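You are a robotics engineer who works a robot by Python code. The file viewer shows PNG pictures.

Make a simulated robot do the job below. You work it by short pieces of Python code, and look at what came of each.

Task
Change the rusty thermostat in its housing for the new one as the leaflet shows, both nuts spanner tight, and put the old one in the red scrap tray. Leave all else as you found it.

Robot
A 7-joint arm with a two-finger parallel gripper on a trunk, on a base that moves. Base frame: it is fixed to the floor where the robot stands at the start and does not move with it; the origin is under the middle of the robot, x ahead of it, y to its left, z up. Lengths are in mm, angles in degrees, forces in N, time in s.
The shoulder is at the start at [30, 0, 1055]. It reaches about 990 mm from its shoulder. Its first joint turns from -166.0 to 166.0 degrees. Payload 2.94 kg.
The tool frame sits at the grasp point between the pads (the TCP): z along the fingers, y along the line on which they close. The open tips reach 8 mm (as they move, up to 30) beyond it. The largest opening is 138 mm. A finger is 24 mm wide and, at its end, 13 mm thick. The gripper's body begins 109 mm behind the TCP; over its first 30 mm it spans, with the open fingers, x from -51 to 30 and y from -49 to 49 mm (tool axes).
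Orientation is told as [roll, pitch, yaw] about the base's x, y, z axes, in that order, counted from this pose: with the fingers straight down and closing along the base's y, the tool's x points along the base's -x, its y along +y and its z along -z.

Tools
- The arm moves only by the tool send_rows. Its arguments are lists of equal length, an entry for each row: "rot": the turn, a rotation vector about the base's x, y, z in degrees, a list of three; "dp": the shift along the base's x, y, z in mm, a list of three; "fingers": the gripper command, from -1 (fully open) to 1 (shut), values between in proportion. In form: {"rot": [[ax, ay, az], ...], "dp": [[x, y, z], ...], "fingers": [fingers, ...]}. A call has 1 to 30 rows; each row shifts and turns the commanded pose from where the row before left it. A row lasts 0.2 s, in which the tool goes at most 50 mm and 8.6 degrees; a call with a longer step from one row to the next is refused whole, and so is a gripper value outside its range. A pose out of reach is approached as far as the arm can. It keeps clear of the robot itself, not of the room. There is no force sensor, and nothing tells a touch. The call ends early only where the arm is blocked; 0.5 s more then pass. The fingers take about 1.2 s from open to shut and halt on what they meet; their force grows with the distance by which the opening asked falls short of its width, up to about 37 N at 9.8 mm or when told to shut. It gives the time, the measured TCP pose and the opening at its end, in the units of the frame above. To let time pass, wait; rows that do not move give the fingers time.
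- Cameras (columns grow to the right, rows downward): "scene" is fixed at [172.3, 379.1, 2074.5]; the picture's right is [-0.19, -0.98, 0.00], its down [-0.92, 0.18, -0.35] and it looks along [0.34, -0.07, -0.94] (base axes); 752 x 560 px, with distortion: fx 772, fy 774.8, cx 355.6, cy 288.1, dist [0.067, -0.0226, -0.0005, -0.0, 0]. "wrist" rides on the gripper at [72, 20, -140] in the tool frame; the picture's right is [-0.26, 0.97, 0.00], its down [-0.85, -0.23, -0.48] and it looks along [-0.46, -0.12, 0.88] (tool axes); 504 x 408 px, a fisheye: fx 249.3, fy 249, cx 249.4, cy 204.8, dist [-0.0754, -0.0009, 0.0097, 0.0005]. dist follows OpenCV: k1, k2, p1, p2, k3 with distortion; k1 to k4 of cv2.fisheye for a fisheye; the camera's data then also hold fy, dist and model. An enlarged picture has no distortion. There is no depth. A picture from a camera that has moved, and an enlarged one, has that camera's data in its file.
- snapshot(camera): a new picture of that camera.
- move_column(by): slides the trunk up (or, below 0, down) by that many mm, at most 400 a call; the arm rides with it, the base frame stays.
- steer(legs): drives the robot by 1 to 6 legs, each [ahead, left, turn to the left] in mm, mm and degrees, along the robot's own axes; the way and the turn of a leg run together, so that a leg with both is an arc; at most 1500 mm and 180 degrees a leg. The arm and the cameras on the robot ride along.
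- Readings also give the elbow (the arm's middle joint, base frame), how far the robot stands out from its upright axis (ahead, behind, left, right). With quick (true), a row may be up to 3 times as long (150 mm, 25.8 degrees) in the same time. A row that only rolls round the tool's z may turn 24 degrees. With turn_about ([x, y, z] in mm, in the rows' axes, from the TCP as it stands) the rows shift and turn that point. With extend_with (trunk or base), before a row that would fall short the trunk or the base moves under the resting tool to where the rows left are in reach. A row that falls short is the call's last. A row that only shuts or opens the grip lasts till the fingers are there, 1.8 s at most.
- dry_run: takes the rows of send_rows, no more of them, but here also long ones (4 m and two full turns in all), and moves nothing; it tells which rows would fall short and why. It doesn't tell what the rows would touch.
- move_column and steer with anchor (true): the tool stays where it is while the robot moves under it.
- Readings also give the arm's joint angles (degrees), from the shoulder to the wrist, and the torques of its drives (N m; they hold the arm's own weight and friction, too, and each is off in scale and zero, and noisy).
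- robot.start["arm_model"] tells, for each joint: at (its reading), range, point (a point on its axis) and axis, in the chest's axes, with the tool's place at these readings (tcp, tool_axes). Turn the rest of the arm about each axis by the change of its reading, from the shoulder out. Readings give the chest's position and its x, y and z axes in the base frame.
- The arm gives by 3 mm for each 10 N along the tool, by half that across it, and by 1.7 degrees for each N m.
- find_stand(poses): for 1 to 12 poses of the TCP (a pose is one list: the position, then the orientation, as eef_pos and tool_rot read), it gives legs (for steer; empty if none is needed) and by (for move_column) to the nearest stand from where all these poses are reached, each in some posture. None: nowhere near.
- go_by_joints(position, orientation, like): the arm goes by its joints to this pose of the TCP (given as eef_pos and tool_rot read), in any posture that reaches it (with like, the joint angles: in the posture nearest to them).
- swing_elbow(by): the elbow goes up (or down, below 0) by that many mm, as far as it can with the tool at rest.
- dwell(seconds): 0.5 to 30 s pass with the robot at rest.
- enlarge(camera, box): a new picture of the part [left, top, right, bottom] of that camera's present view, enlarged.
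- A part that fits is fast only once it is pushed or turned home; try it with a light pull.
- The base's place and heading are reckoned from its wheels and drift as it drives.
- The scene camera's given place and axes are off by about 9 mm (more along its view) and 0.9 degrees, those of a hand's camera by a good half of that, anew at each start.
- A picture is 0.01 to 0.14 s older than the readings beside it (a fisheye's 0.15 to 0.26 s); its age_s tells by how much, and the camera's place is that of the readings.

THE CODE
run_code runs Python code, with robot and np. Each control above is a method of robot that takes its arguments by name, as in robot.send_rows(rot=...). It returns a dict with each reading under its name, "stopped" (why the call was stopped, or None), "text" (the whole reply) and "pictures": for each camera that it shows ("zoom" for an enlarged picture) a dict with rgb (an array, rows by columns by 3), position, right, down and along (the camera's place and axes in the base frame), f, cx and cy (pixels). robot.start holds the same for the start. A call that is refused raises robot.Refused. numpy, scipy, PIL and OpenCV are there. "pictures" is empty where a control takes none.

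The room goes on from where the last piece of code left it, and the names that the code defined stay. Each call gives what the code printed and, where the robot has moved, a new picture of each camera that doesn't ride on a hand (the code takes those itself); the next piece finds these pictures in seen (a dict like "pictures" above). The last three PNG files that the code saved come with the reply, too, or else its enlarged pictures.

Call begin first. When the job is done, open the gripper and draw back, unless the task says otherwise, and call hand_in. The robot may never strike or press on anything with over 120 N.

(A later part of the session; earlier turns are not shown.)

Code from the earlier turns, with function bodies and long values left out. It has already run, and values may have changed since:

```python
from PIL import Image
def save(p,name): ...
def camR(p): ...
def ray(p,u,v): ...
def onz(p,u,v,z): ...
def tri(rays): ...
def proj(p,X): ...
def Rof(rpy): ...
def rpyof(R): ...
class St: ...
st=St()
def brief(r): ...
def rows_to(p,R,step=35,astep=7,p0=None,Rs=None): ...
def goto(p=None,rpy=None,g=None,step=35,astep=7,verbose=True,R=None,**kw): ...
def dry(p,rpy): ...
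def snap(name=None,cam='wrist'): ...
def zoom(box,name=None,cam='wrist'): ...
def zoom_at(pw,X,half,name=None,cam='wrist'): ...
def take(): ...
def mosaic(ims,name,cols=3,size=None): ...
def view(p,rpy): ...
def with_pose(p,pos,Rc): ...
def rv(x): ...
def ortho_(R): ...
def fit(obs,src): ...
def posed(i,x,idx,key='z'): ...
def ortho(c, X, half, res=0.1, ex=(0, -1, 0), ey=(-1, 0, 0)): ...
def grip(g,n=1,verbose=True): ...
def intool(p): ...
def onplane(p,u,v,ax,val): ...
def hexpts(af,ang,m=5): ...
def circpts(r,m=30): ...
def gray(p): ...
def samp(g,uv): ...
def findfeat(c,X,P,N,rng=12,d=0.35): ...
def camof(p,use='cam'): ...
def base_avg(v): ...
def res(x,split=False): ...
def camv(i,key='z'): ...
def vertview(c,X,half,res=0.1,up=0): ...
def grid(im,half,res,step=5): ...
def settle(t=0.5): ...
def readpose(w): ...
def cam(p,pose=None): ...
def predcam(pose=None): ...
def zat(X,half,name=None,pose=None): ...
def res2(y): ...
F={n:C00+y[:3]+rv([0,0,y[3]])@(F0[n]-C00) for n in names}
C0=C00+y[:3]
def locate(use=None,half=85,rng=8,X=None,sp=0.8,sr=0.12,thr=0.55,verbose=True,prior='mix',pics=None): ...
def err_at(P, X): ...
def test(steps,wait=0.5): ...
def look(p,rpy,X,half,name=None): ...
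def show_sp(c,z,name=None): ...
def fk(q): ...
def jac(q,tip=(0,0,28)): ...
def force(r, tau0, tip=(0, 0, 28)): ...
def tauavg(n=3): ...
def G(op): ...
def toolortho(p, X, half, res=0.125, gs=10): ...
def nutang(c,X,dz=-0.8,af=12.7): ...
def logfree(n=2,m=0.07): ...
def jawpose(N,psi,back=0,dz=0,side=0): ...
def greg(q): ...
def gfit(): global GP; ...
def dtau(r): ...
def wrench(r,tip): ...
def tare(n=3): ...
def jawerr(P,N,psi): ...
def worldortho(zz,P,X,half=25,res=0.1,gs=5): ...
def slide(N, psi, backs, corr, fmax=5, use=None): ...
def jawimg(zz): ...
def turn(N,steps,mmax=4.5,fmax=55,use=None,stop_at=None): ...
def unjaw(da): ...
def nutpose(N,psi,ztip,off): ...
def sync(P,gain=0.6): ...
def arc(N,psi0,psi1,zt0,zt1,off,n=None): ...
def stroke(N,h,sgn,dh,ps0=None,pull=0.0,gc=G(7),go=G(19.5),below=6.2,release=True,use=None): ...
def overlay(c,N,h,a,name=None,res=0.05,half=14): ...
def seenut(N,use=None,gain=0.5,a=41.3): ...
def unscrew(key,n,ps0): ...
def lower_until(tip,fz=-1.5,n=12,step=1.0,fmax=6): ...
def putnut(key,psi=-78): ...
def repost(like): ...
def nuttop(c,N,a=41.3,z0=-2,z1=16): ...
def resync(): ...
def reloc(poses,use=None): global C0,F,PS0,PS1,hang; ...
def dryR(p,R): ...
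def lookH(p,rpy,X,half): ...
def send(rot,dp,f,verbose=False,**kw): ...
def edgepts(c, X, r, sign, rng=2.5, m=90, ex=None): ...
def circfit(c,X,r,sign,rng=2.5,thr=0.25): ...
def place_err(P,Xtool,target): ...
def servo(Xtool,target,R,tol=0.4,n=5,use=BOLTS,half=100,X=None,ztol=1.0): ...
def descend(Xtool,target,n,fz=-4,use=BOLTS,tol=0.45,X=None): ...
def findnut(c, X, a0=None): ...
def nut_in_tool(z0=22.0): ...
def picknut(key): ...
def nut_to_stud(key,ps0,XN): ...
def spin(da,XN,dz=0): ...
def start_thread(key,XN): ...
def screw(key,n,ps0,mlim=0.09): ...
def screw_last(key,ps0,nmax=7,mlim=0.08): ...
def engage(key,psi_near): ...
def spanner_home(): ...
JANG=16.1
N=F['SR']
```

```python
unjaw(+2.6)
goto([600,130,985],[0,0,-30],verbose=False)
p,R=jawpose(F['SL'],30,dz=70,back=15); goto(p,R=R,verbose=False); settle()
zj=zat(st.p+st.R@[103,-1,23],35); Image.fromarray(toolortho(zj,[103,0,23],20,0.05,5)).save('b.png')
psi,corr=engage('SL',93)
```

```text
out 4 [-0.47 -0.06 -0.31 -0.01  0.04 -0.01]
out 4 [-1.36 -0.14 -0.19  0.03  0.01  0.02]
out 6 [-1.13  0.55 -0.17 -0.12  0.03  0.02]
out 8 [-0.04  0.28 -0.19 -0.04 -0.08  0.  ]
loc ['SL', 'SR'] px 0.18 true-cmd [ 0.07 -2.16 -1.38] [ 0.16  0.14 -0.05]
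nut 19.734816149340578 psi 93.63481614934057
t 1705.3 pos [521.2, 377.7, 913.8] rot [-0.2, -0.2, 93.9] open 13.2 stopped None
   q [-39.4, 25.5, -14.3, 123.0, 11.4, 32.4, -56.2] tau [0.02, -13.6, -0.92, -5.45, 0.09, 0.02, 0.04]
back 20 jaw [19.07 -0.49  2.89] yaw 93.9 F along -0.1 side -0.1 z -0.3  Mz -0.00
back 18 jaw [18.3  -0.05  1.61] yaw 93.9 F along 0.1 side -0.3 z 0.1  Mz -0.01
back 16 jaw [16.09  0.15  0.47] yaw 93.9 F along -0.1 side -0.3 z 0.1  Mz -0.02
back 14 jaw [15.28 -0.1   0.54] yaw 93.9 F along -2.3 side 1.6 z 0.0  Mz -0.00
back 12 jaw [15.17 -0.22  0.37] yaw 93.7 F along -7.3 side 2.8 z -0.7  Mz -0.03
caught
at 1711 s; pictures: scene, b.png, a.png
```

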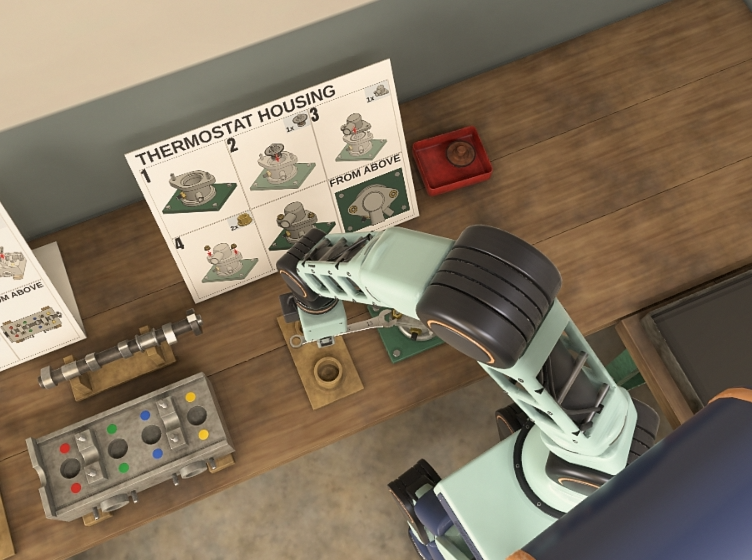

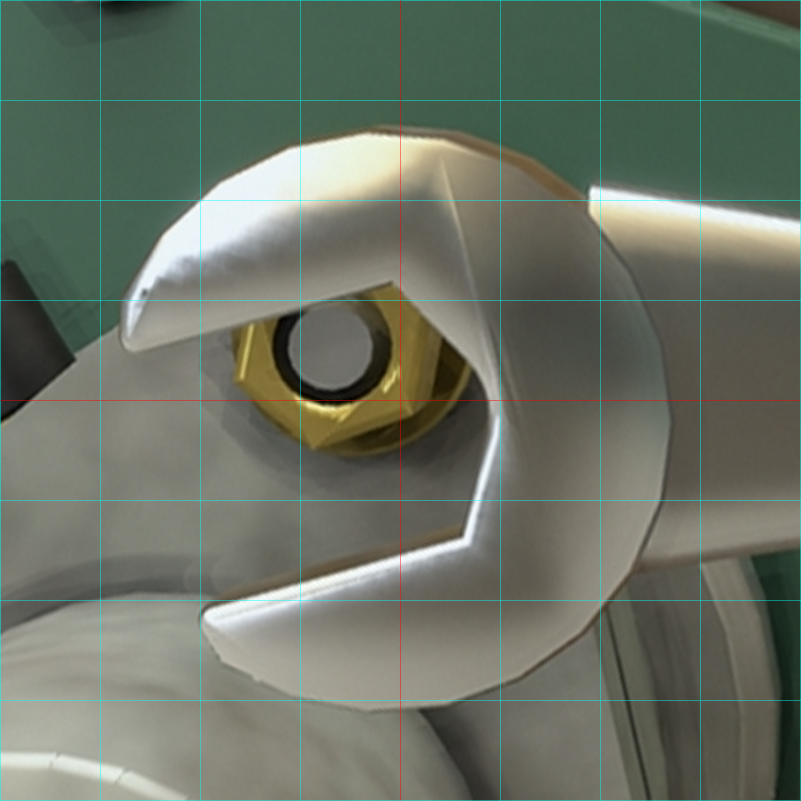

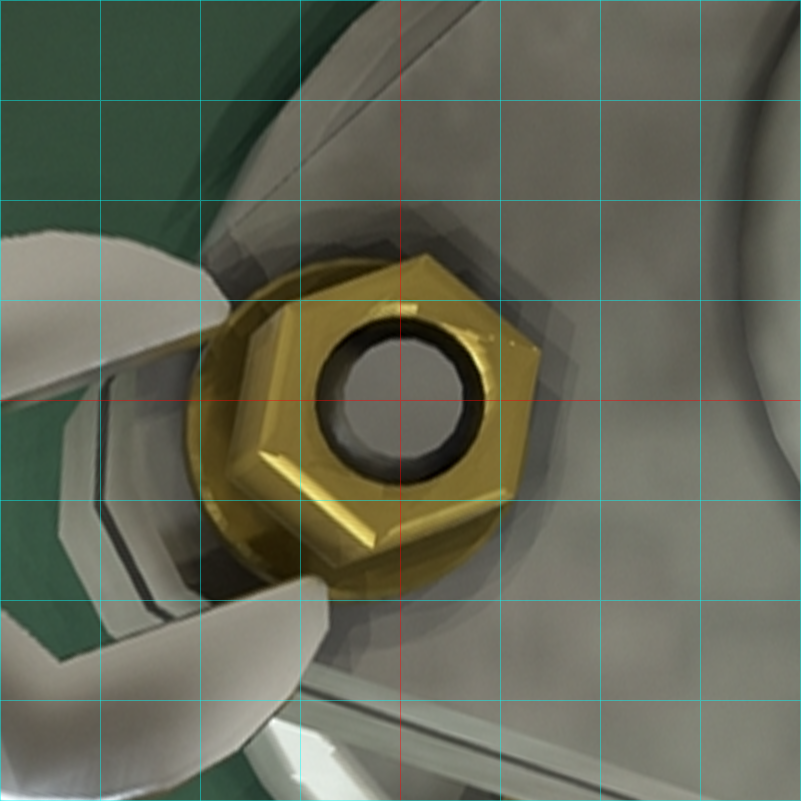

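```python
N=F['SL']; JAW=np.array([106.9,-1.75,27.3]); JOFF=np.zeros(3)
def slide_in(N,psi,corr):
    for b in (20,18,16.5):
        P,zz=slide(N,psi,[b],corr,fmax=3.5); e=jawerr(P,N,psi)-[b,0,1.1]; corr-=0.6*e
    for b in (14.5,12.5,10,8,6,4,2.5,1,0,-1,-2):
        P,zz=slide(N,psi,[b],corr,fmax=3.5); e=jawerr(P,N,psi); wv=wrench(st.last,JAW)
        if np.linalg.norm(wv[:2])>2.3 and e[0]<0.7: break
        if np.linalg.norm(wv[:3])>4.5: raise Exception('caught')
        if b>11: corr[1]-=0.5*e[1]
    Image.fromarray(worldortho(zat(N,35),P,N-[0,0,1],20,0.05)).save('a.png')
    return corr
corr=slide_in(N,psi,corr)
```

```text
back 20 jaw [19.23 -1.69  1.07] yaw 93.9 F along 0.1 side 0.1 z 0.1  Mz 0.04
back 18 jaw [17.56 -0.65  1.57] yaw 93.9 F along 0.1 side -0.1 z -0.0  Mz -0.01
back 16.5 jaw [16.73 -0.21  0.34] yaw 93.9 F along -0.0 side -0.3 z 0.1  Mz -0.02
back 14.5 jaw [15.1   0.75  0.35] yaw 93.9 F along -0.0 side -0.3 z -0.3  Mz -0.01
back 12.5 jaw [12.76  0.67  0.89] yaw 93.9 F along 0.2 side -0.1 z 0.2  Mz -0.05
back 10 jaw [10.14  0.34  1.72] yaw 93.9 F along -0.4 side -0.6 z -0.9  Mz -0.01
back 8 jaw [8.16 0.71 2.1 ] yaw 93.9 F along 0.3 side 0.3 z 0.1  Mz 0.02
back 6 jaw [6.   0.7  1.86] yaw 93.9 F along 0.1 side -0.1 z -0.2  Mz -0.05
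back 4 jaw [4.01 0.34 1.42] yaw 93.8 F along -0.0 side -0.0 z 0.0  Mz 0.02
back 2.5 jaw [2.75 0.33 1.23] yaw 93.7 F along -0.2 side -0.7 z 0.7  Mz -0.03
back 1 jaw [1.83 0.4  1.06] yaw 93.9 F along -0.0 side -0.2 z -0.6  Mz -0.01
back 0 jaw [0.54 0.35 0.85] yaw 93.8 F along -0.2 side -0.4 z -0.0  Mz 0.01
back -1 jaw [0.3  0.42 0.71] yaw 93.9 F along -1.7 side 0.9 z -1.2  Mz -0.01
back -2 jaw [0.27 0.53 0.79] yaw 93.7 F along -4.2 side 2.2 z 0.6  Mz -0.01
at 1725 s; pictures: scene, a.png
```

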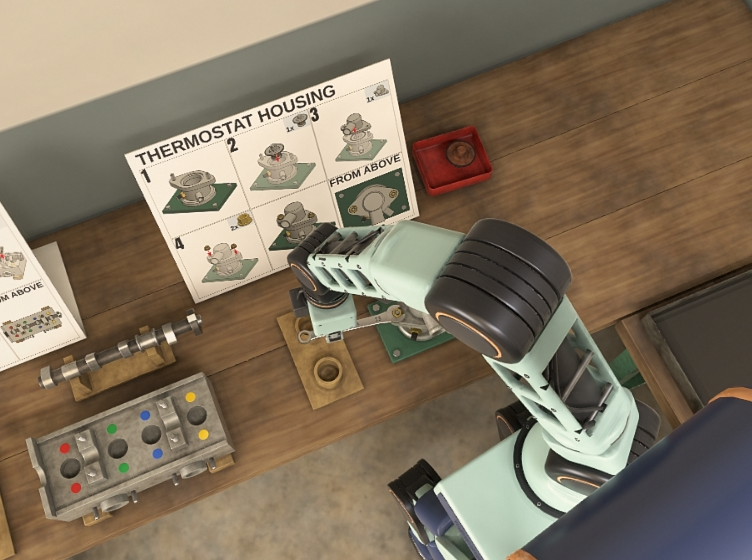

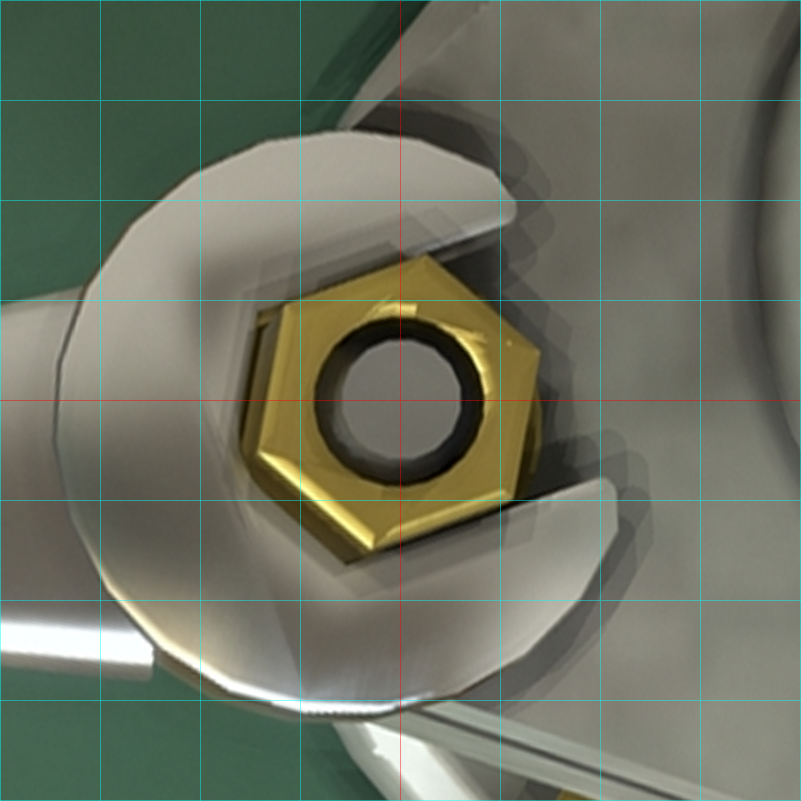

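```python
JAW=np.array([107.1,-2.2,27.3]); a_=np.radians(psi+JANG)
goto(st.p+0.5*np.array([np.cos(a_),np.sin(a_),0])+[0,0,0.3],verbose=False)
turn(N,[-4]*15+[-3],mmax=1.3)
```

```text
cmd 89.6 tool 90.2 nut 18.6 jaw [0.03 0.45 0.82] F along -4.3 side 0.5 z -0.9  Mz -0.38 (first -0.47) open 13.2
cmd 85.6 tool 86.2 nut 14.6 jaw [0.09 0.59 1.1 ] F along -4.4 side 0.5 z 1.1  Mz -0.39 (first -0.44) open 13.2
cmd 81.6 tool 82.2 nut 10.7 jaw [0.17 0.69 1.31] F along -3.7 side 0.2 z -0.3  Mz -0.43 (first -0.36) open 13.2
cmd 77.6 tool 78.3 nut 6.9 jaw [0.14 0.69 1.31] F along -4.5 side -1.0 z 0.3  Mz -0.42 (first -0.49) open 13.2
cmd 73.6 tool 74.2 nut 2.9 jaw [0.2  0.74 1.53] F along -5.1 side 0.4 z -0.4  Mz -0.45 (first -0.48) open 13.2
cmd 69.6 tool 70.4 nut 59.0 jaw [0.07 0.62 1.08] F along -5.0 side -1.5 z -1.1  Mz -0.51 (first -0.55) open 13.2
cmd 65.6 tool 66.2 nut 54.8 jaw [0.08 0.66 1.11] F along -4.4 side -1.2 z -1.2  Mz -0.47 (first -0.47) open 13.2
cmd 61.6 tool 62.0 nut 50.8 jaw [0.01 0.67 0.78] F along -4.4 side -2.7 z -0.7  Mz -0.55 (first -0.66) open 13.2
cmd 57.6 tool 58.5 nut 47.3 jaw [0.05 0.75 1.08] F along -2.2 side -2.0 z 2.1  Mz -0.57 (first -0.67) open 13.2
cmd 53.6 tool 54.3 nut 43.3 jaw [0.06 0.86 1.14] F along -3.7 side -1.8 z 0.7  Mz -0.53 (first -0.62) open 13.2
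cmd 49.6 tool 50.3 nut 39.4 jaw [0.06 0.85 1.13] F along -4.6 side -1.8 z -0.4  Mz -0.60 (first -0.63) open 13.2
cmd 45.6 tool 46.3 nut 35.4 jaw [0.04 0.81 0.96] F along -6.1 side -2.5 z -1.2  Mz -0.68 (first -0.68) open 13.2
cmd 41.6 tool 42.5 nut 31.5 jaw [0.04 0.8  1.04] F along -4.9 side -2.5 z 0.1  Mz -0.66 (first -0.75) open 13.2
cmd 37.6 tool 38.4 nut 27.5 jaw [0.01 0.83 1.08] F along -4.3 side -1.6 z 1.7  Mz -0.63 (first -0.92) open 13.2
cmd 33.6 tool 34.1 nut 23.1 jaw [0.05 0.83 1.22] F along -6.0 side -2.3 z 1.9  Mz -0.71 (first -0.72) open 13.2
cmd 30.6 tool 31.2 nut 20.5 jaw [0.04 0.81 1.07] F along -6.3 side -2.7 z -0.6  Mz -0.78 (first -0.98) open 13.2
at 1745 s; pictures: scene, a.png
```

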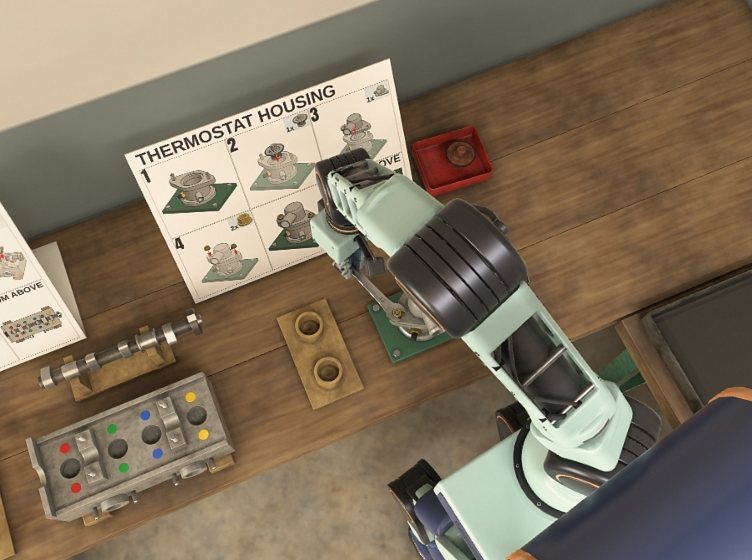

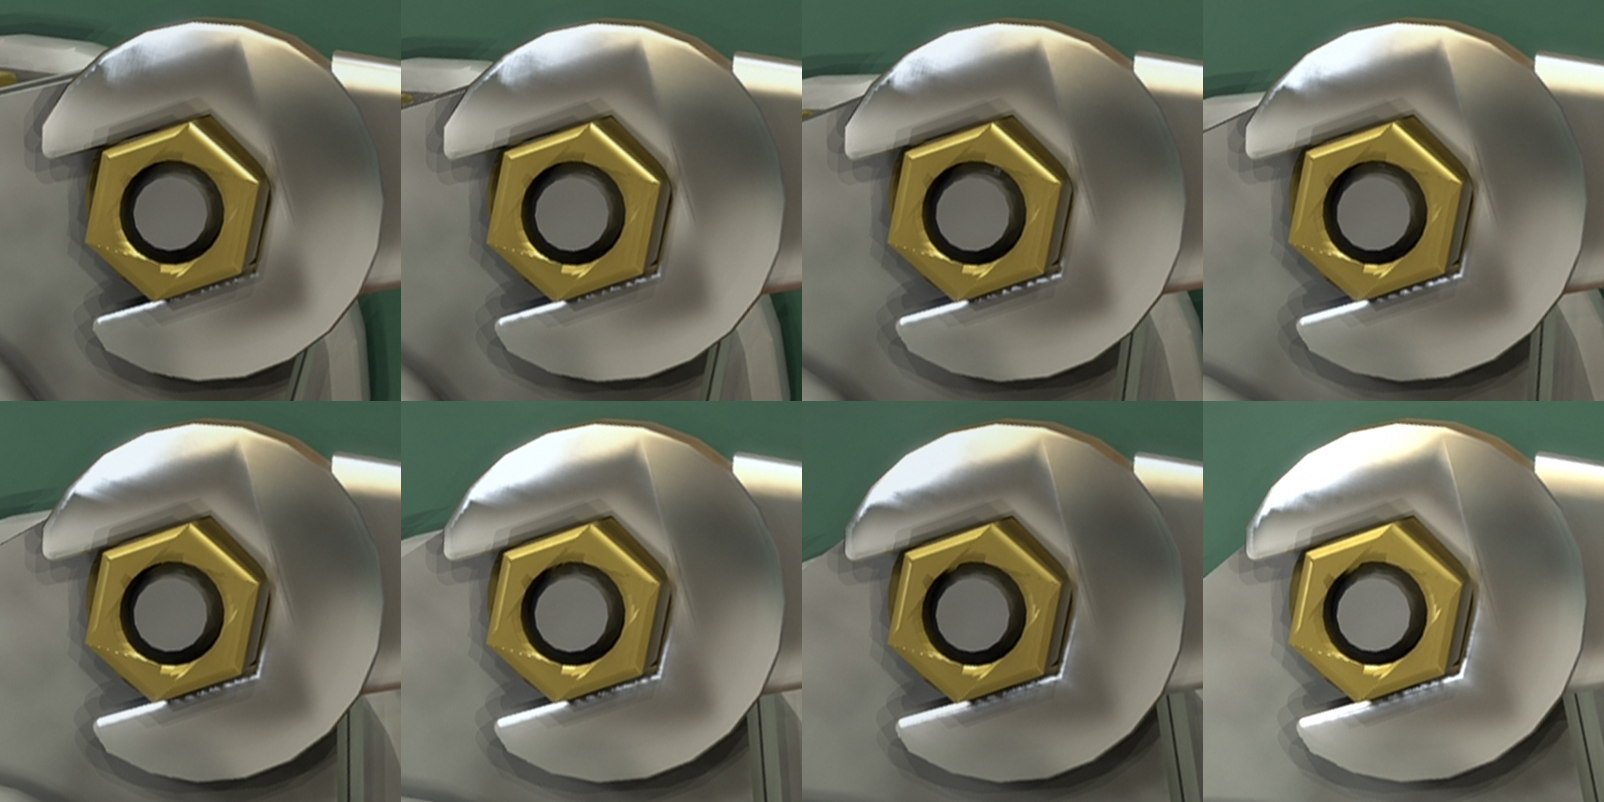

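```python
unjaw(+3.2)
p,R=jawpose(N,60,dz=60,back=25); goto(p,R=R,verbose=False); settle()
zj=zat(st.p+st.R@[103,-1,23],35); Image.fromarray(toolortho(zj,[103,0,23],20,0.05,5)).save('b.png')
def pre(key,psi_near):
    N=F[key]
    p,R=jawpose(N,psi_near,dz=55,back=25); goto(p,R=R,verbose=False); settle()
    P,zz=locate(X=C0-[0,0,30],half=110); sync(P,0.6); na=nutang(cam(zat(N,30,pose=P),P),N,dz=-0.6)
    psi=psi_near+((na+30-JANG-psi_near)+30)%60-30; print('nut',na,'psi',psi)
    p,R=jawpose(N,psi,dz=1,back=22); goto(p,R=R,step=12,verbose=False); tare(4); brief(st.last)
    return psi
psi=pre('SL',94)
```

```text
out 4 [ 1.85 -1.76  0.6   0.06 -0.03 -0.03]
out 4 [ 1.4  -1.81 -0.37 -0.08  0.13  0.02]
out 6 [ 0.37 -1.12 -0.96  0.03  0.02  0.02]
out 8 [-0.24 -0.04  0.1  -0.03 -0.07  0.  ]
loc ['SR'] px 0.05 true-cmd [-0.03 -0.95  1.35] [-0.09 -0.03  0.09]
nut 20.05156777444186 psi 93.95156777444186
t 1759.5 pos [520.7, 378.9, 913.7] rot [0.0, 0.1, 94.3] open 13.2 stopped None
   q [-41.1, 26.0, -16.0, 122.5, 12.7, 33.0, -57.3] tau [0.06, -13.63, -0.92, -5.37, 0.07, 0.04, 0.03]
at 1759 s; pictures: scene, b.png
```

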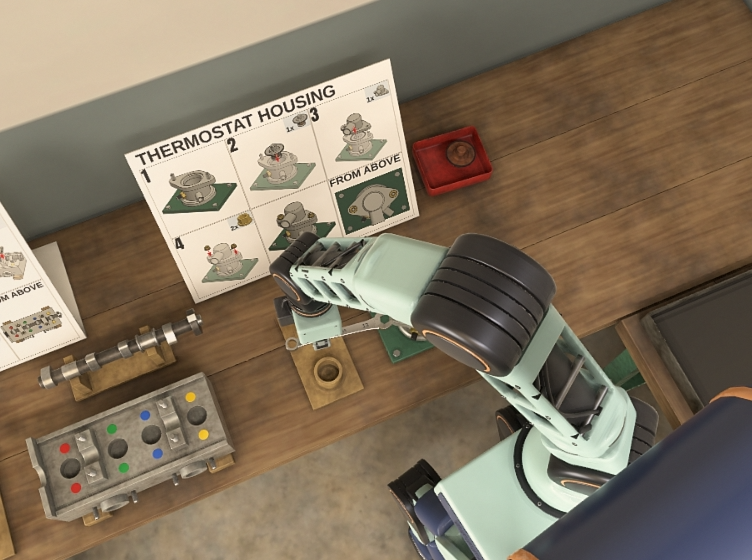

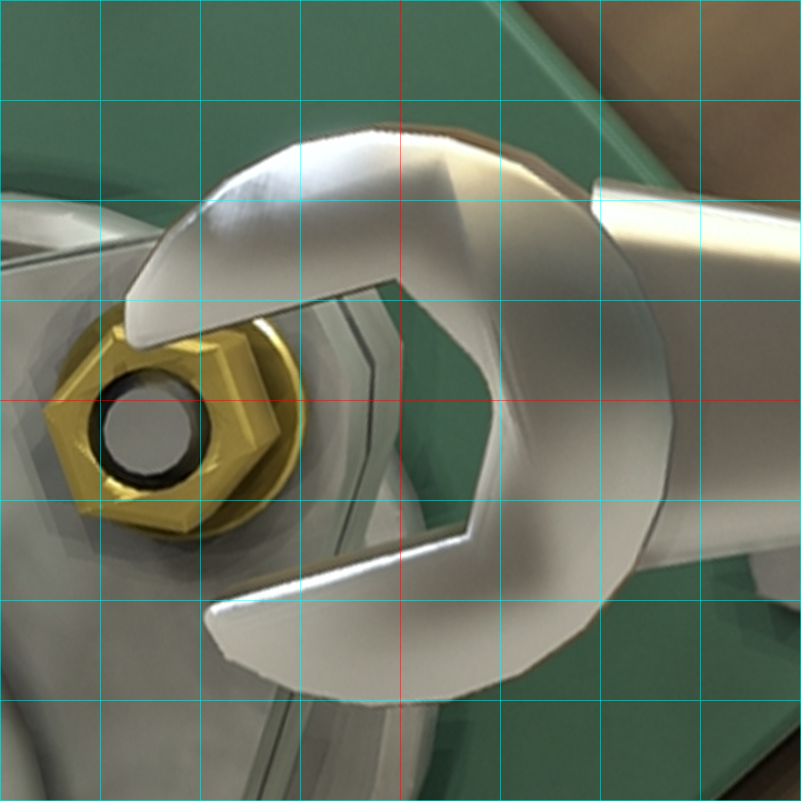

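```python
JAW=np.array([107.0,-2.25,27.6]); JOFF=np.zeros(3)
corr=slide_in(N,psi,np.array([0,0,1.0]))
def lead(d):
    global JOFF
    goto(st.p+st.R@[0,-d,0],verbose=False); JOFF=JOFF+np.array([0,d,0])
turn(N,[-3],mmax=1.7); lead(1.5)
turn(N,[-4]*8,mmax=1.7)
```

```text
back 20 jaw [20.12 -1.02  1.47] yaw 94.3 F along 0.1 side -0.1 z -0.0  Mz -0.01
back 18 jaw [18.4  -0.04  1.06] yaw 94.3 F along 0.1 side -0.3 z -0.3  Mz 0.01
back 16.5 jaw [17.1  -0.41  1.07] yaw 94.3 F along -0.0 side -0.1 z -0.3  Mz -0.00
back 14.5 jaw [14.83  0.94  1.35] yaw 94.3 F along -0.0 side -0.3 z -0.1  Mz -0.02
back 12.5 jaw [12.72  0.18  1.04] yaw 94.3 F along 0.7 side 0.7 z -1.4  Mz -0.08
back 10 jaw [9.7  0.25 0.57] yaw 94.1 F along 1.0 side 1.2 z 0.1  Mz -0.02
back 8 jaw [7.54 0.29 0.49] yaw 94.1 F along 0.3 side 1.0 z -0.4  Mz -0.02
back 6 jaw [6.26 0.29 1.14] yaw 94.0 F along 0.2 side 0.2 z -0.3  Mz 0.01
back 4 jaw [4.13 0.31 1.02] yaw 93.9 F along 0.4 side 0.1 z 0.0  Mz -0.01
back 2.5 jaw [1.95 0.32 0.75] yaw 94.0 F along 0.2 side -0.1 z -0.2  Mz -0.03
back 1 jaw [1.08 0.37 0.4 ] yaw 94.0 F along 0.4 side 0.8 z -0.2  Mz 0.02
back 0 jaw [0.31 0.41 0.36] yaw 94.1 F along 0.2 side 1.4 z -0.6  Mz 0.01
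back -1 jaw [0.07 0.41 0.51] yaw 94.0 F along -1.4 side 2.1 z 0.5  Mz -0.05
cmd 91.0 tool 91.2 nut 19.8 jaw [0.12 0.29 0.64] F along -2.5 side 2.3 z -1.0  Mz -0.03 (first -0.00) open 13.2
cmd 87.0 tool 87.6 nut 16.9 jaw [0.25 0.86 0.88] F along -6.1 side -2.4 z -0.7  Mz -0.85 (first -0.99) open 13.2
cmd 83.0 tool 83.4 nut 12.7 jaw [0.2  0.85 0.71] F along -6.0 side -3.5 z -2.2  Mz -0.83 (first -0.90) open 13.2
cmd 79.0 tool 79.5 nut 9.0 jaw [0.21 0.91 0.72] F along -6.2 side -2.4 z 0.2  Mz -0.83 (first -1.01) open 13.2
cmd 75.0 tool 75.8 nut 5.4 jaw [0.3  1.06 0.87] F along -6.0 side -3.3 z 1.6  Mz -0.94 (first -1.08) open 13.2
cmd 71.0 tool 71.7 nut 1.4 jaw [0.31 1.21 0.91] F along -7.4 side -1.3 z 1.3  Mz -0.93 (first -1.09) open 13.2
cmd 67.0 tool 67.6 nut 57.3 jaw [0.36 1.19 1.15] F along -9.8 side -2.0 z -0.9  Mz -1.00 (first -1.21) open 13.2
cmd 63.0 tool 63.9 nut 53.7 jaw [0.28 1.13 1.  ] F along -6.5 side -2.6 z 1.3  Mz -1.02 (first -1.23) open 13.2
cmd 59.0 tool 59.9 nut 49.6 jaw [0.23 1.35 0.76] F along -7.6 side -3.1 z 1.2  Mz -1.10 (first -1.18) open 13.2
at 1784 s; pictures: scene, a.png
```

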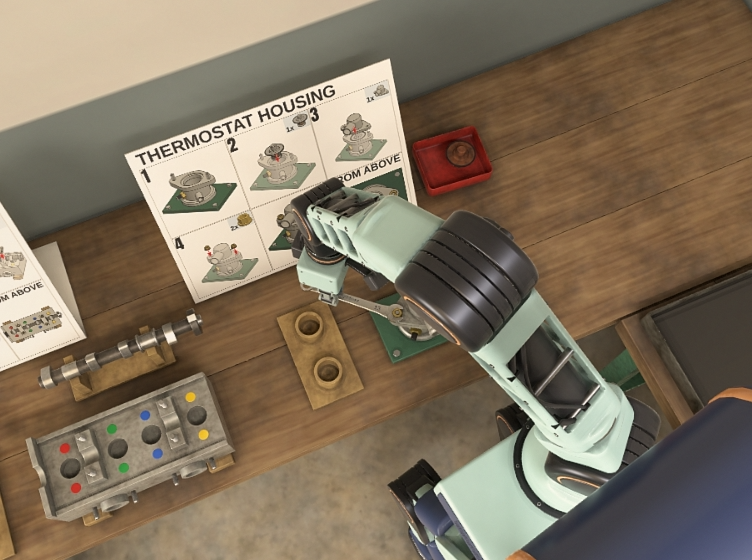

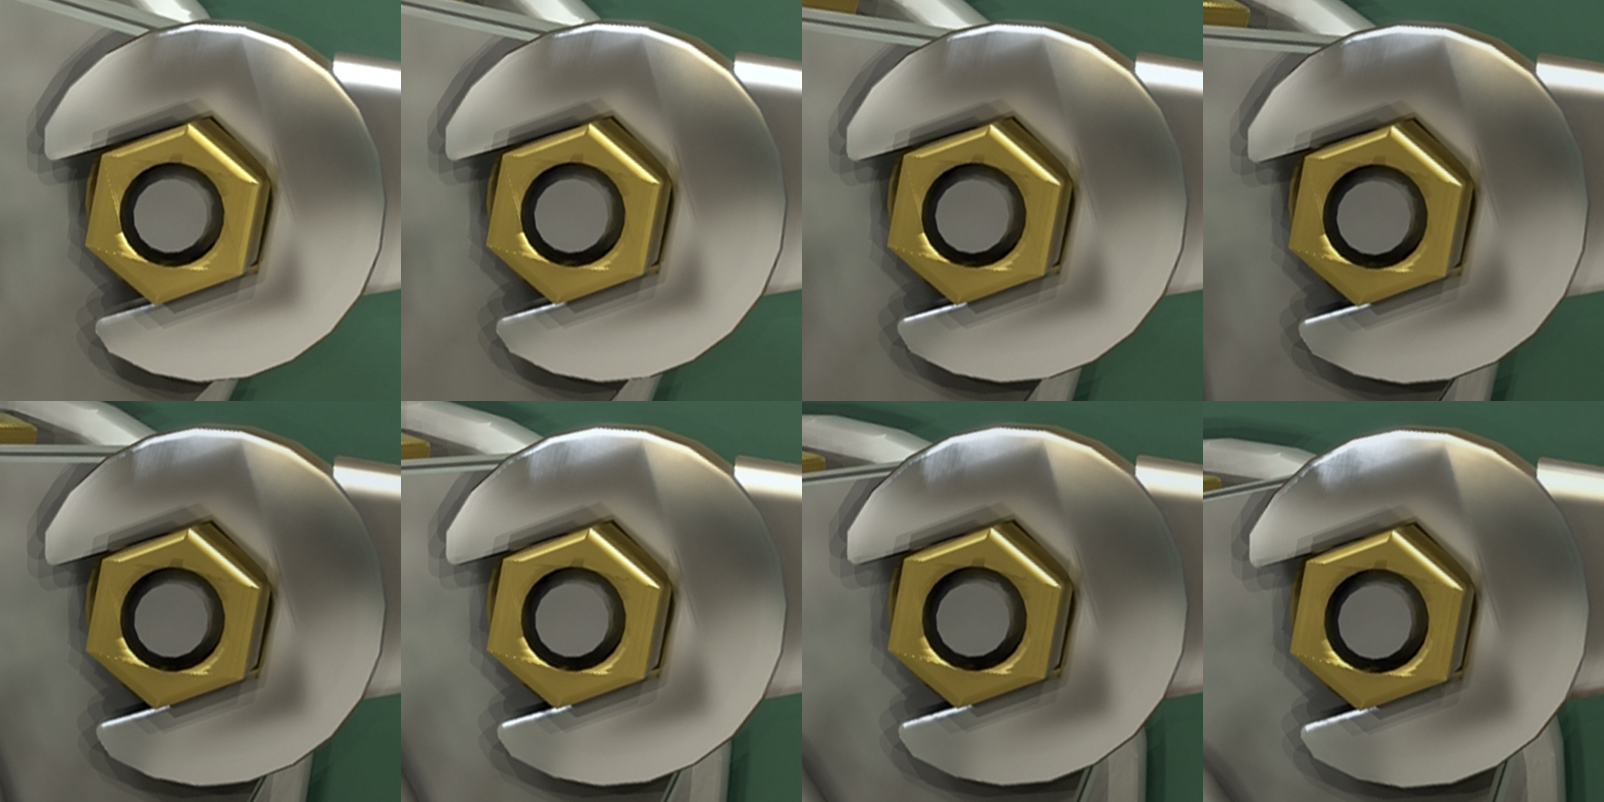

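```python
lead(2.0)
turn(N,[-4]*6,mmax=1.65)
lead(1.0)
turn(N,[-4]*5,mmax=1.6)
```

```text
cmd 55.0 tool 55.4 nut 45.1 jaw [0.25 1.14 1.27] F along -9.2 side -3.6 z -0.4  Mz -1.20 (first -1.21) open 13.2
cmd 51.0 tool 51.5 nut 41.6 jaw [0.06 1.05 0.31] F along -9.0 side -4.2 z -0.8  Mz -1.15 (first -1.23) open 13.2
cmd 47.0 tool 47.3 nut 37.0 jaw [0.12 0.96 0.77] F along -11.1 side -5.9 z -1.2  Mz -1.25 (first -1.33) open 13.2
cmd 43.0 tool 43.5 nut 33.0 jaw [0.1  0.91 0.6 ] F along -9.7 side -4.6 z -2.9  Mz -1.24 (first -1.28) open 13.2
t: 1790.3
eef_pos: [615.1, 325.5, 913.2]
tool_rot: [0.8, 0.0, 40.9]
opening: 13.7
joint angles: [-35.3, 32.0, -27.7, 115.4, 24.7, 38.4, -28.5]
joint torques: [9.33, -12.45, -11.08, -2.78, -2.47, -1.05, 0.91]
elbow: [386.8, 250.2, 1440.2]
joints allow a turn about the tool's z of: [230.0, -220.0]
trunk travel left (down, up): [-372.0, 82.0]
robot x, y, heading: [226.0, 68.8, 20.9]
stands out: [509.0, 283.0, 283.0, 283.0]
chest position: [225.7, 72.0, 1152.6]
chest axes: [[0.9337, 0.358, 0.0001], [-0.358, 0.9337, -0.0017], [-0.0007, 0.0016, 1.0]]
Traceback (most recent call last):
  File "code115", line 3, in <module>
    turn(N,[-4]*6,mmax=1.65)
    ~~~~^^^^^^^^^^^^^^^^^^^^
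  File "code42", line 6, in turn
    r0=goto(piv+Q@(st.p-piv),R=Q@st.R,astep=2.5,verbose=False); m0=wrench(r0,JAW+JOFF)[5]; r=settle()
  File "code6", line 36, in goto
    r=send(rot[i:i+30],dp[i:i+30],[g]*len(rot[i:i+30]),**kw)
  File "code69", line 11, in send
    if 'short' in r['text'] or da>4 or dd>10: print(r['text']); raise Exception('fell short %.1f %.1f'%(da,dd))
                                                                ^^^^^^^^^^^^^^^^^^^^^^^^^^^^^^^^^^^^^^^^^^^^^^^
Exception: fell short 2.1 12.7
at 1790 s; pictures: scene, 3365_zoom.png, 3368_zoom.png, 3369_zoom.png
```

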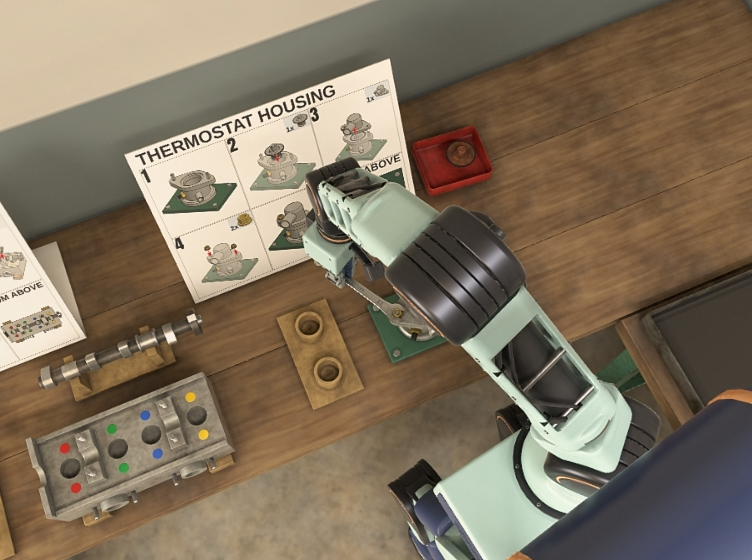

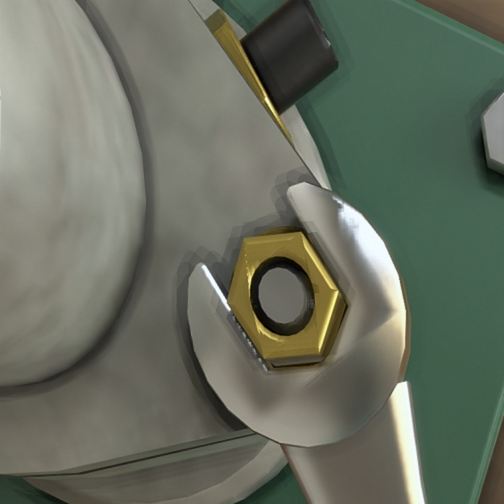

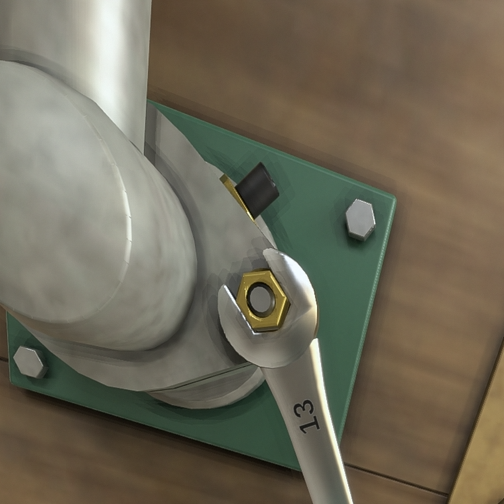

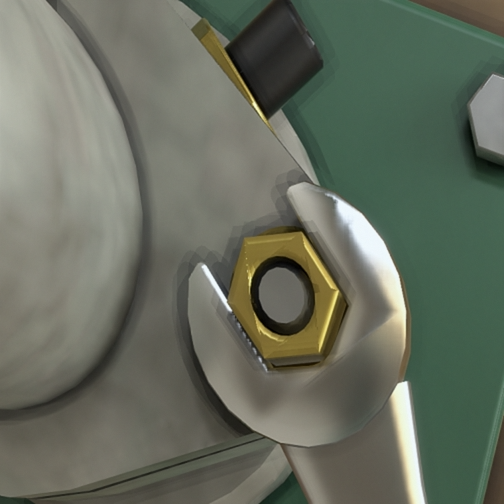

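```python
r=st.last; print('at stop',wrench(r,JAW))
P,zz=locate(X=N-[0,0,20],half=75,prior='read',sr=0.3,sp=1.5); z2=zat(N,30,pose=P); print('nut',nutang(cam(z2,P),N),'jaw',jawerr(P,N,rpyof(P[1])[2]),rpyof(P[1]))
ims=[z2['rgb']]
turn(N,[+2,+2],mmax=9)
z2=zat(N,30); ims.append(z2['rgb']); mosaic(ims,'b.png',2)
```

```text
at stop [  1.14 -18.19  -0.57   0.15   0.07  -2.72]
loc ['NL', 'FR', 'SL'] px 0.11 true-cmd [-6.89  9.18 -0.51] [0.17 0.36 2.92]
nut 31.60425467679789 jaw [0.16 1.24 0.61] [ 0.37  0.17 41.87]
cmd 41.0 tool 41.6 nut 31.8 jaw [0.21 1.53 0.6 ] F along -10.0 side -8.5 z -0.5  Mz -1.65 (first -1.65) open 13.0
cmd 43.0 tool 42.5 nut 32.0 jaw [-0.08  0.24  0.44] F along -5.9 side -2.8 z -0.5  Mz -0.46 (first -0.55) open 13.0
at 1792 s; pictures: scene, a.png, b.png
```

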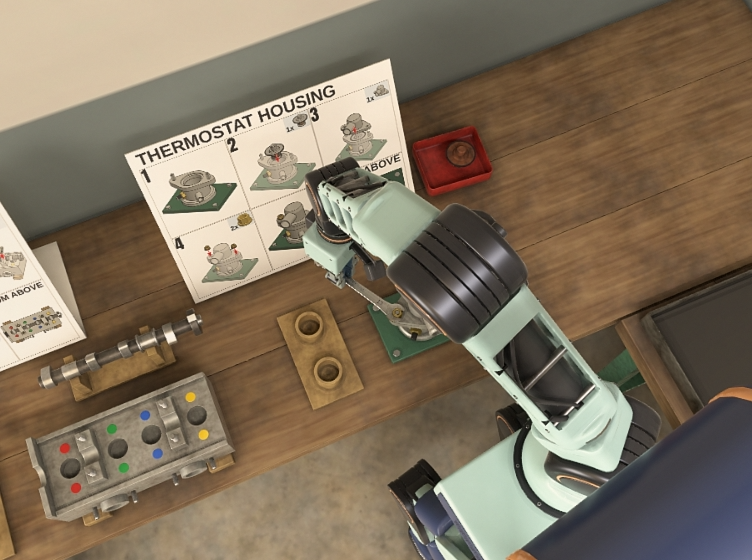

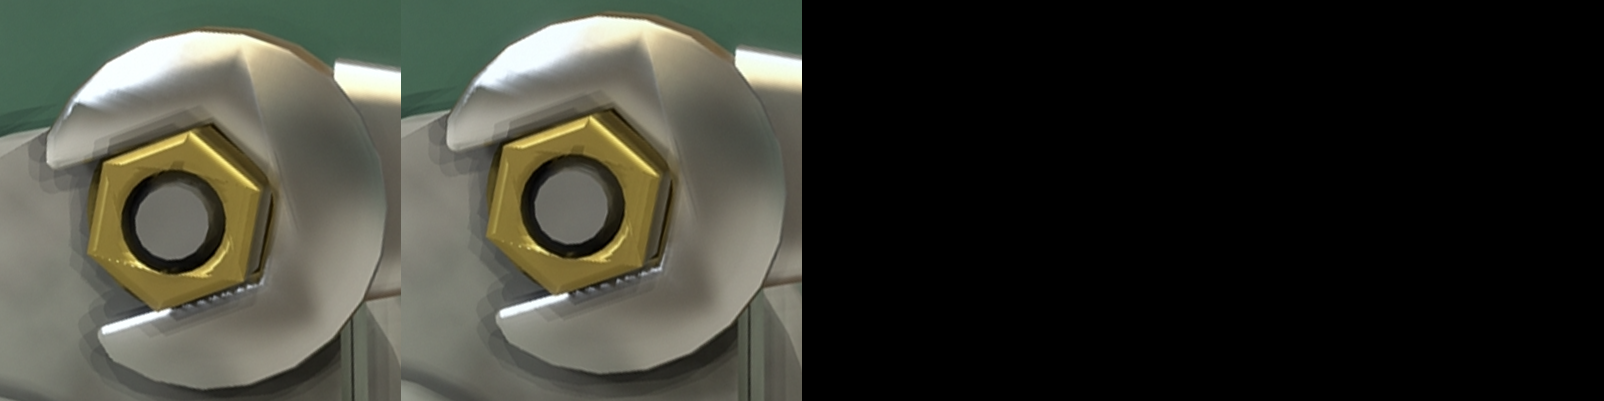

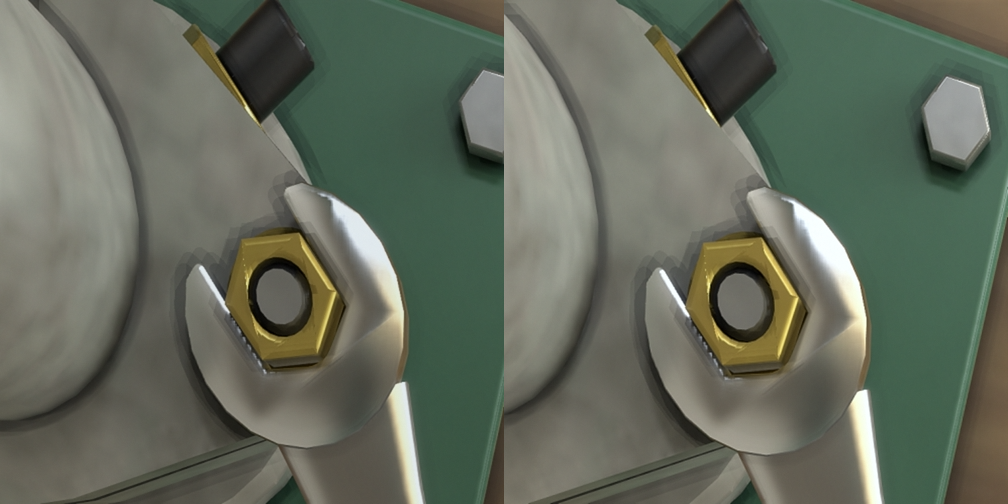

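```python
lead(-2); r=settle(); print(wrench(r,JAW+JOFF))
lead(-1.5); r=settle(); print(wrench(r,JAW+JOFF), JOFF)
P,zz=locate(X=N-[0,0,20],half=75,verbose=False,prior='read',sr=0.25); ps=rpyof(P[1])[2]
print(ps,jawerr(P,N,ps), nutang(cam(zat(N,30,pose=P),P),N))
```

```text
[-2.25 -3.48 -0.13 -0.39  0.01 -0.23]
[-3.4  -3.4  -1.1   0.29  0.05 -0.12] [0. 0. 0.]
42.8295003974712 [-0.11  0.19  0.4 ] 32.06195798451653
at 1794 s; pictures: scene, 3388_zoom.png, 3389_zoom.png
```

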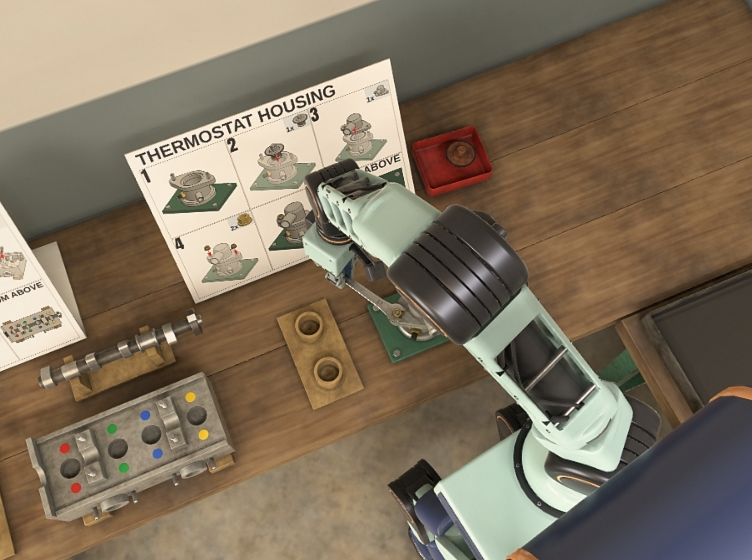

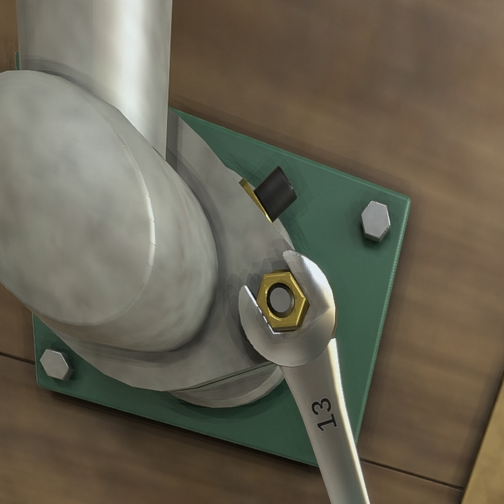

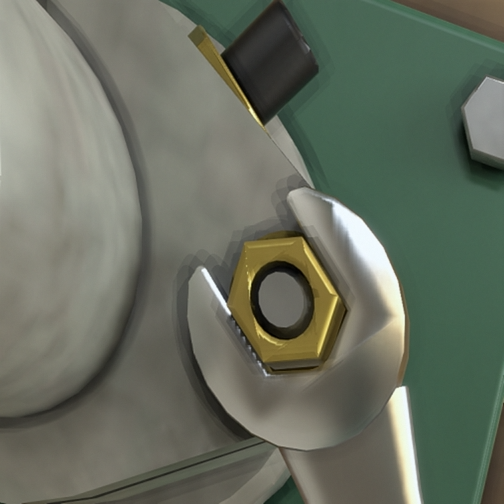

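```python
unjaw(2.7); r=settle(); brief(r)
P,zz=locate(X=C0-[0,0,30],half=110,verbose=False); print('left nut',nutang(cam(zat(N,30,'a.png',pose=P),P),N,dz=-0.6))
```

```text
out 4 [-0.01  0.1   0.32  0.11 -0.1   0.01]
out 4 [-0.31  0.13 -0.16  0.13 -0.03 -0.02]
out 6 [-0.38  0.83 -0.69 -0.15  0.04 -0.02]
out 8 [-0.09 -0.03  0.06  0.02 -0.01 -0.  ]
t 1801.8 pos [620.1, 347.7, 971.6] rot [0.0, -0.2, 45.5] open 13.0 stopped None
   q [-40.6, 27.5, -31.2, 110.2, 19.0, 47.2, -25.3] tau [-0.09, -14.05, -2.19, -6.52, 0.07, 0.0, 0.01]
left nut 31.38151007271573
at 1802 s; pictures: scene, a.png
```

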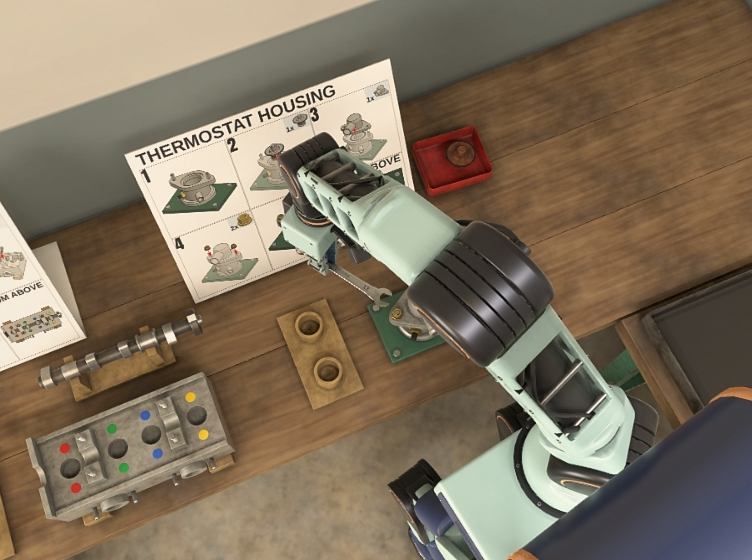

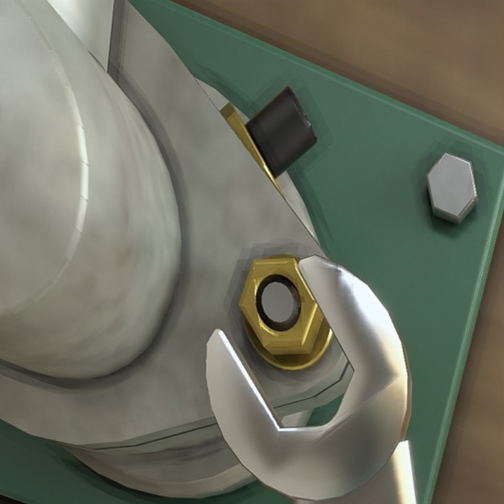

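```python
p,R=jawpose(F['SL'],30,dz=72,back=15); print(p); goto(p,R=R,verbose=False)
goto([600,130,985],[0,0,-30]); settle()
zj=zat(st.p+st.R@[103,-1,23],35)
im=toolortho(zj,[103,0,23],20,0.05,5)
Image.fromarray(im).save('a.png') if isinstance(im,np.ndarray) else None
print(type(im))
```

```text
[640.11 316.75 984.65]
t 1805.0 pos [597.7, 130.6, 983.8] rot [-0.3, 0.2, -30.0] open 13.0 stopped None
   q [-39.4, 17.6, -57.8, 129.5, 21.7, 43.4, 17.6] tau [-0.47, -7.97, -1.99, -6.36, 0.02, 0.17, 0.06]
<class 'numpy.ndarray'>
at 1805 s; pictures: scene, a.png
```

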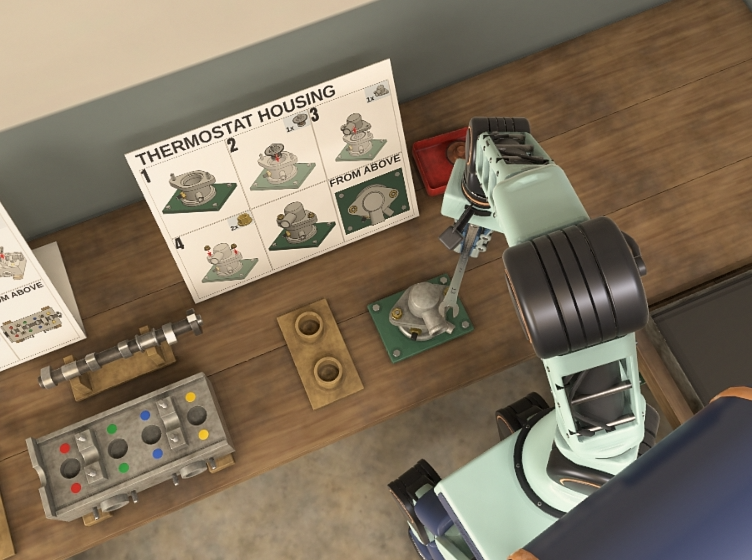

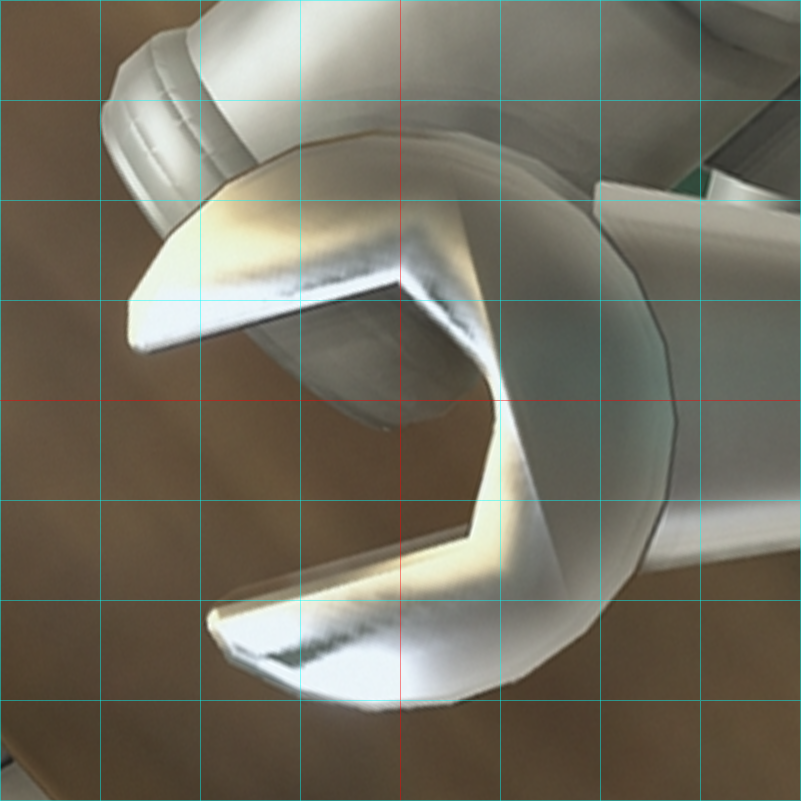

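```python
N=F['SR']; JOFF=np.zeros(3)
psi=pre('SR',-28)
corr=slide_in(N,psi,np.array([0,0,1.0]))
```

```text
loc ['NR', 'FL', 'SL', 'SR'] px 0.19 true-cmd [-2.83  1.05 -2.27] [ 0.13  0.1  -0.09]
nut 17.980581115334584 psi -28.119418884665407
t 1810.4 pos [672.4, 108.6, 915.1] rot [0.0, 0.1, -28.1] open 13.0 stopped None
   q [-19.5, 35.1, -44.5, 118.5, 37.7, 41.5, -0.3] tau [0.05, -13.33, -3.51, -5.15, 0.09, 0.06, 0.02]
back 20 jaw [19.04  0.37  2.46] yaw -28.2 F along -0.1 side 0.3 z 0.2  Mz -0.01
back 18 jaw [17.68 -0.04  2.23] yaw -28.2 F along 0.1 side 0.1 z 0.2  Mz -0.02
back 16.5 jaw [16.63 -1.1   0.83] yaw -28.2 F along -0.0 side 0.0 z 0.6  Mz -0.00
back 14.5 jaw [15.59 -0.26  0.73] yaw -28.2 F along -2.0 side 1.6 z 0.1  Mz 0.03
back 12.5 jaw [15.5  -0.28  0.5 ] yaw -28.2 F along -5.6 side 4.4 z -0.8  Mz 0.02
Traceback (most recent call last):
  File "code121", line 3, in <module>
    corr=slide_in(N,psi,np.array([0,0,1.0]))
  File "code111", line 9, in slide_in
    if np.linalg.norm(wv[:3])>4.5: raise Exception('caught')
                                   ^^^^^^^^^^^^^^^^^^^^^^^^^
Exception: caught
at 1816 s; pictures: scene, 3427_zoom.png, 3430_zoom.png, 3433_zoom.png
```

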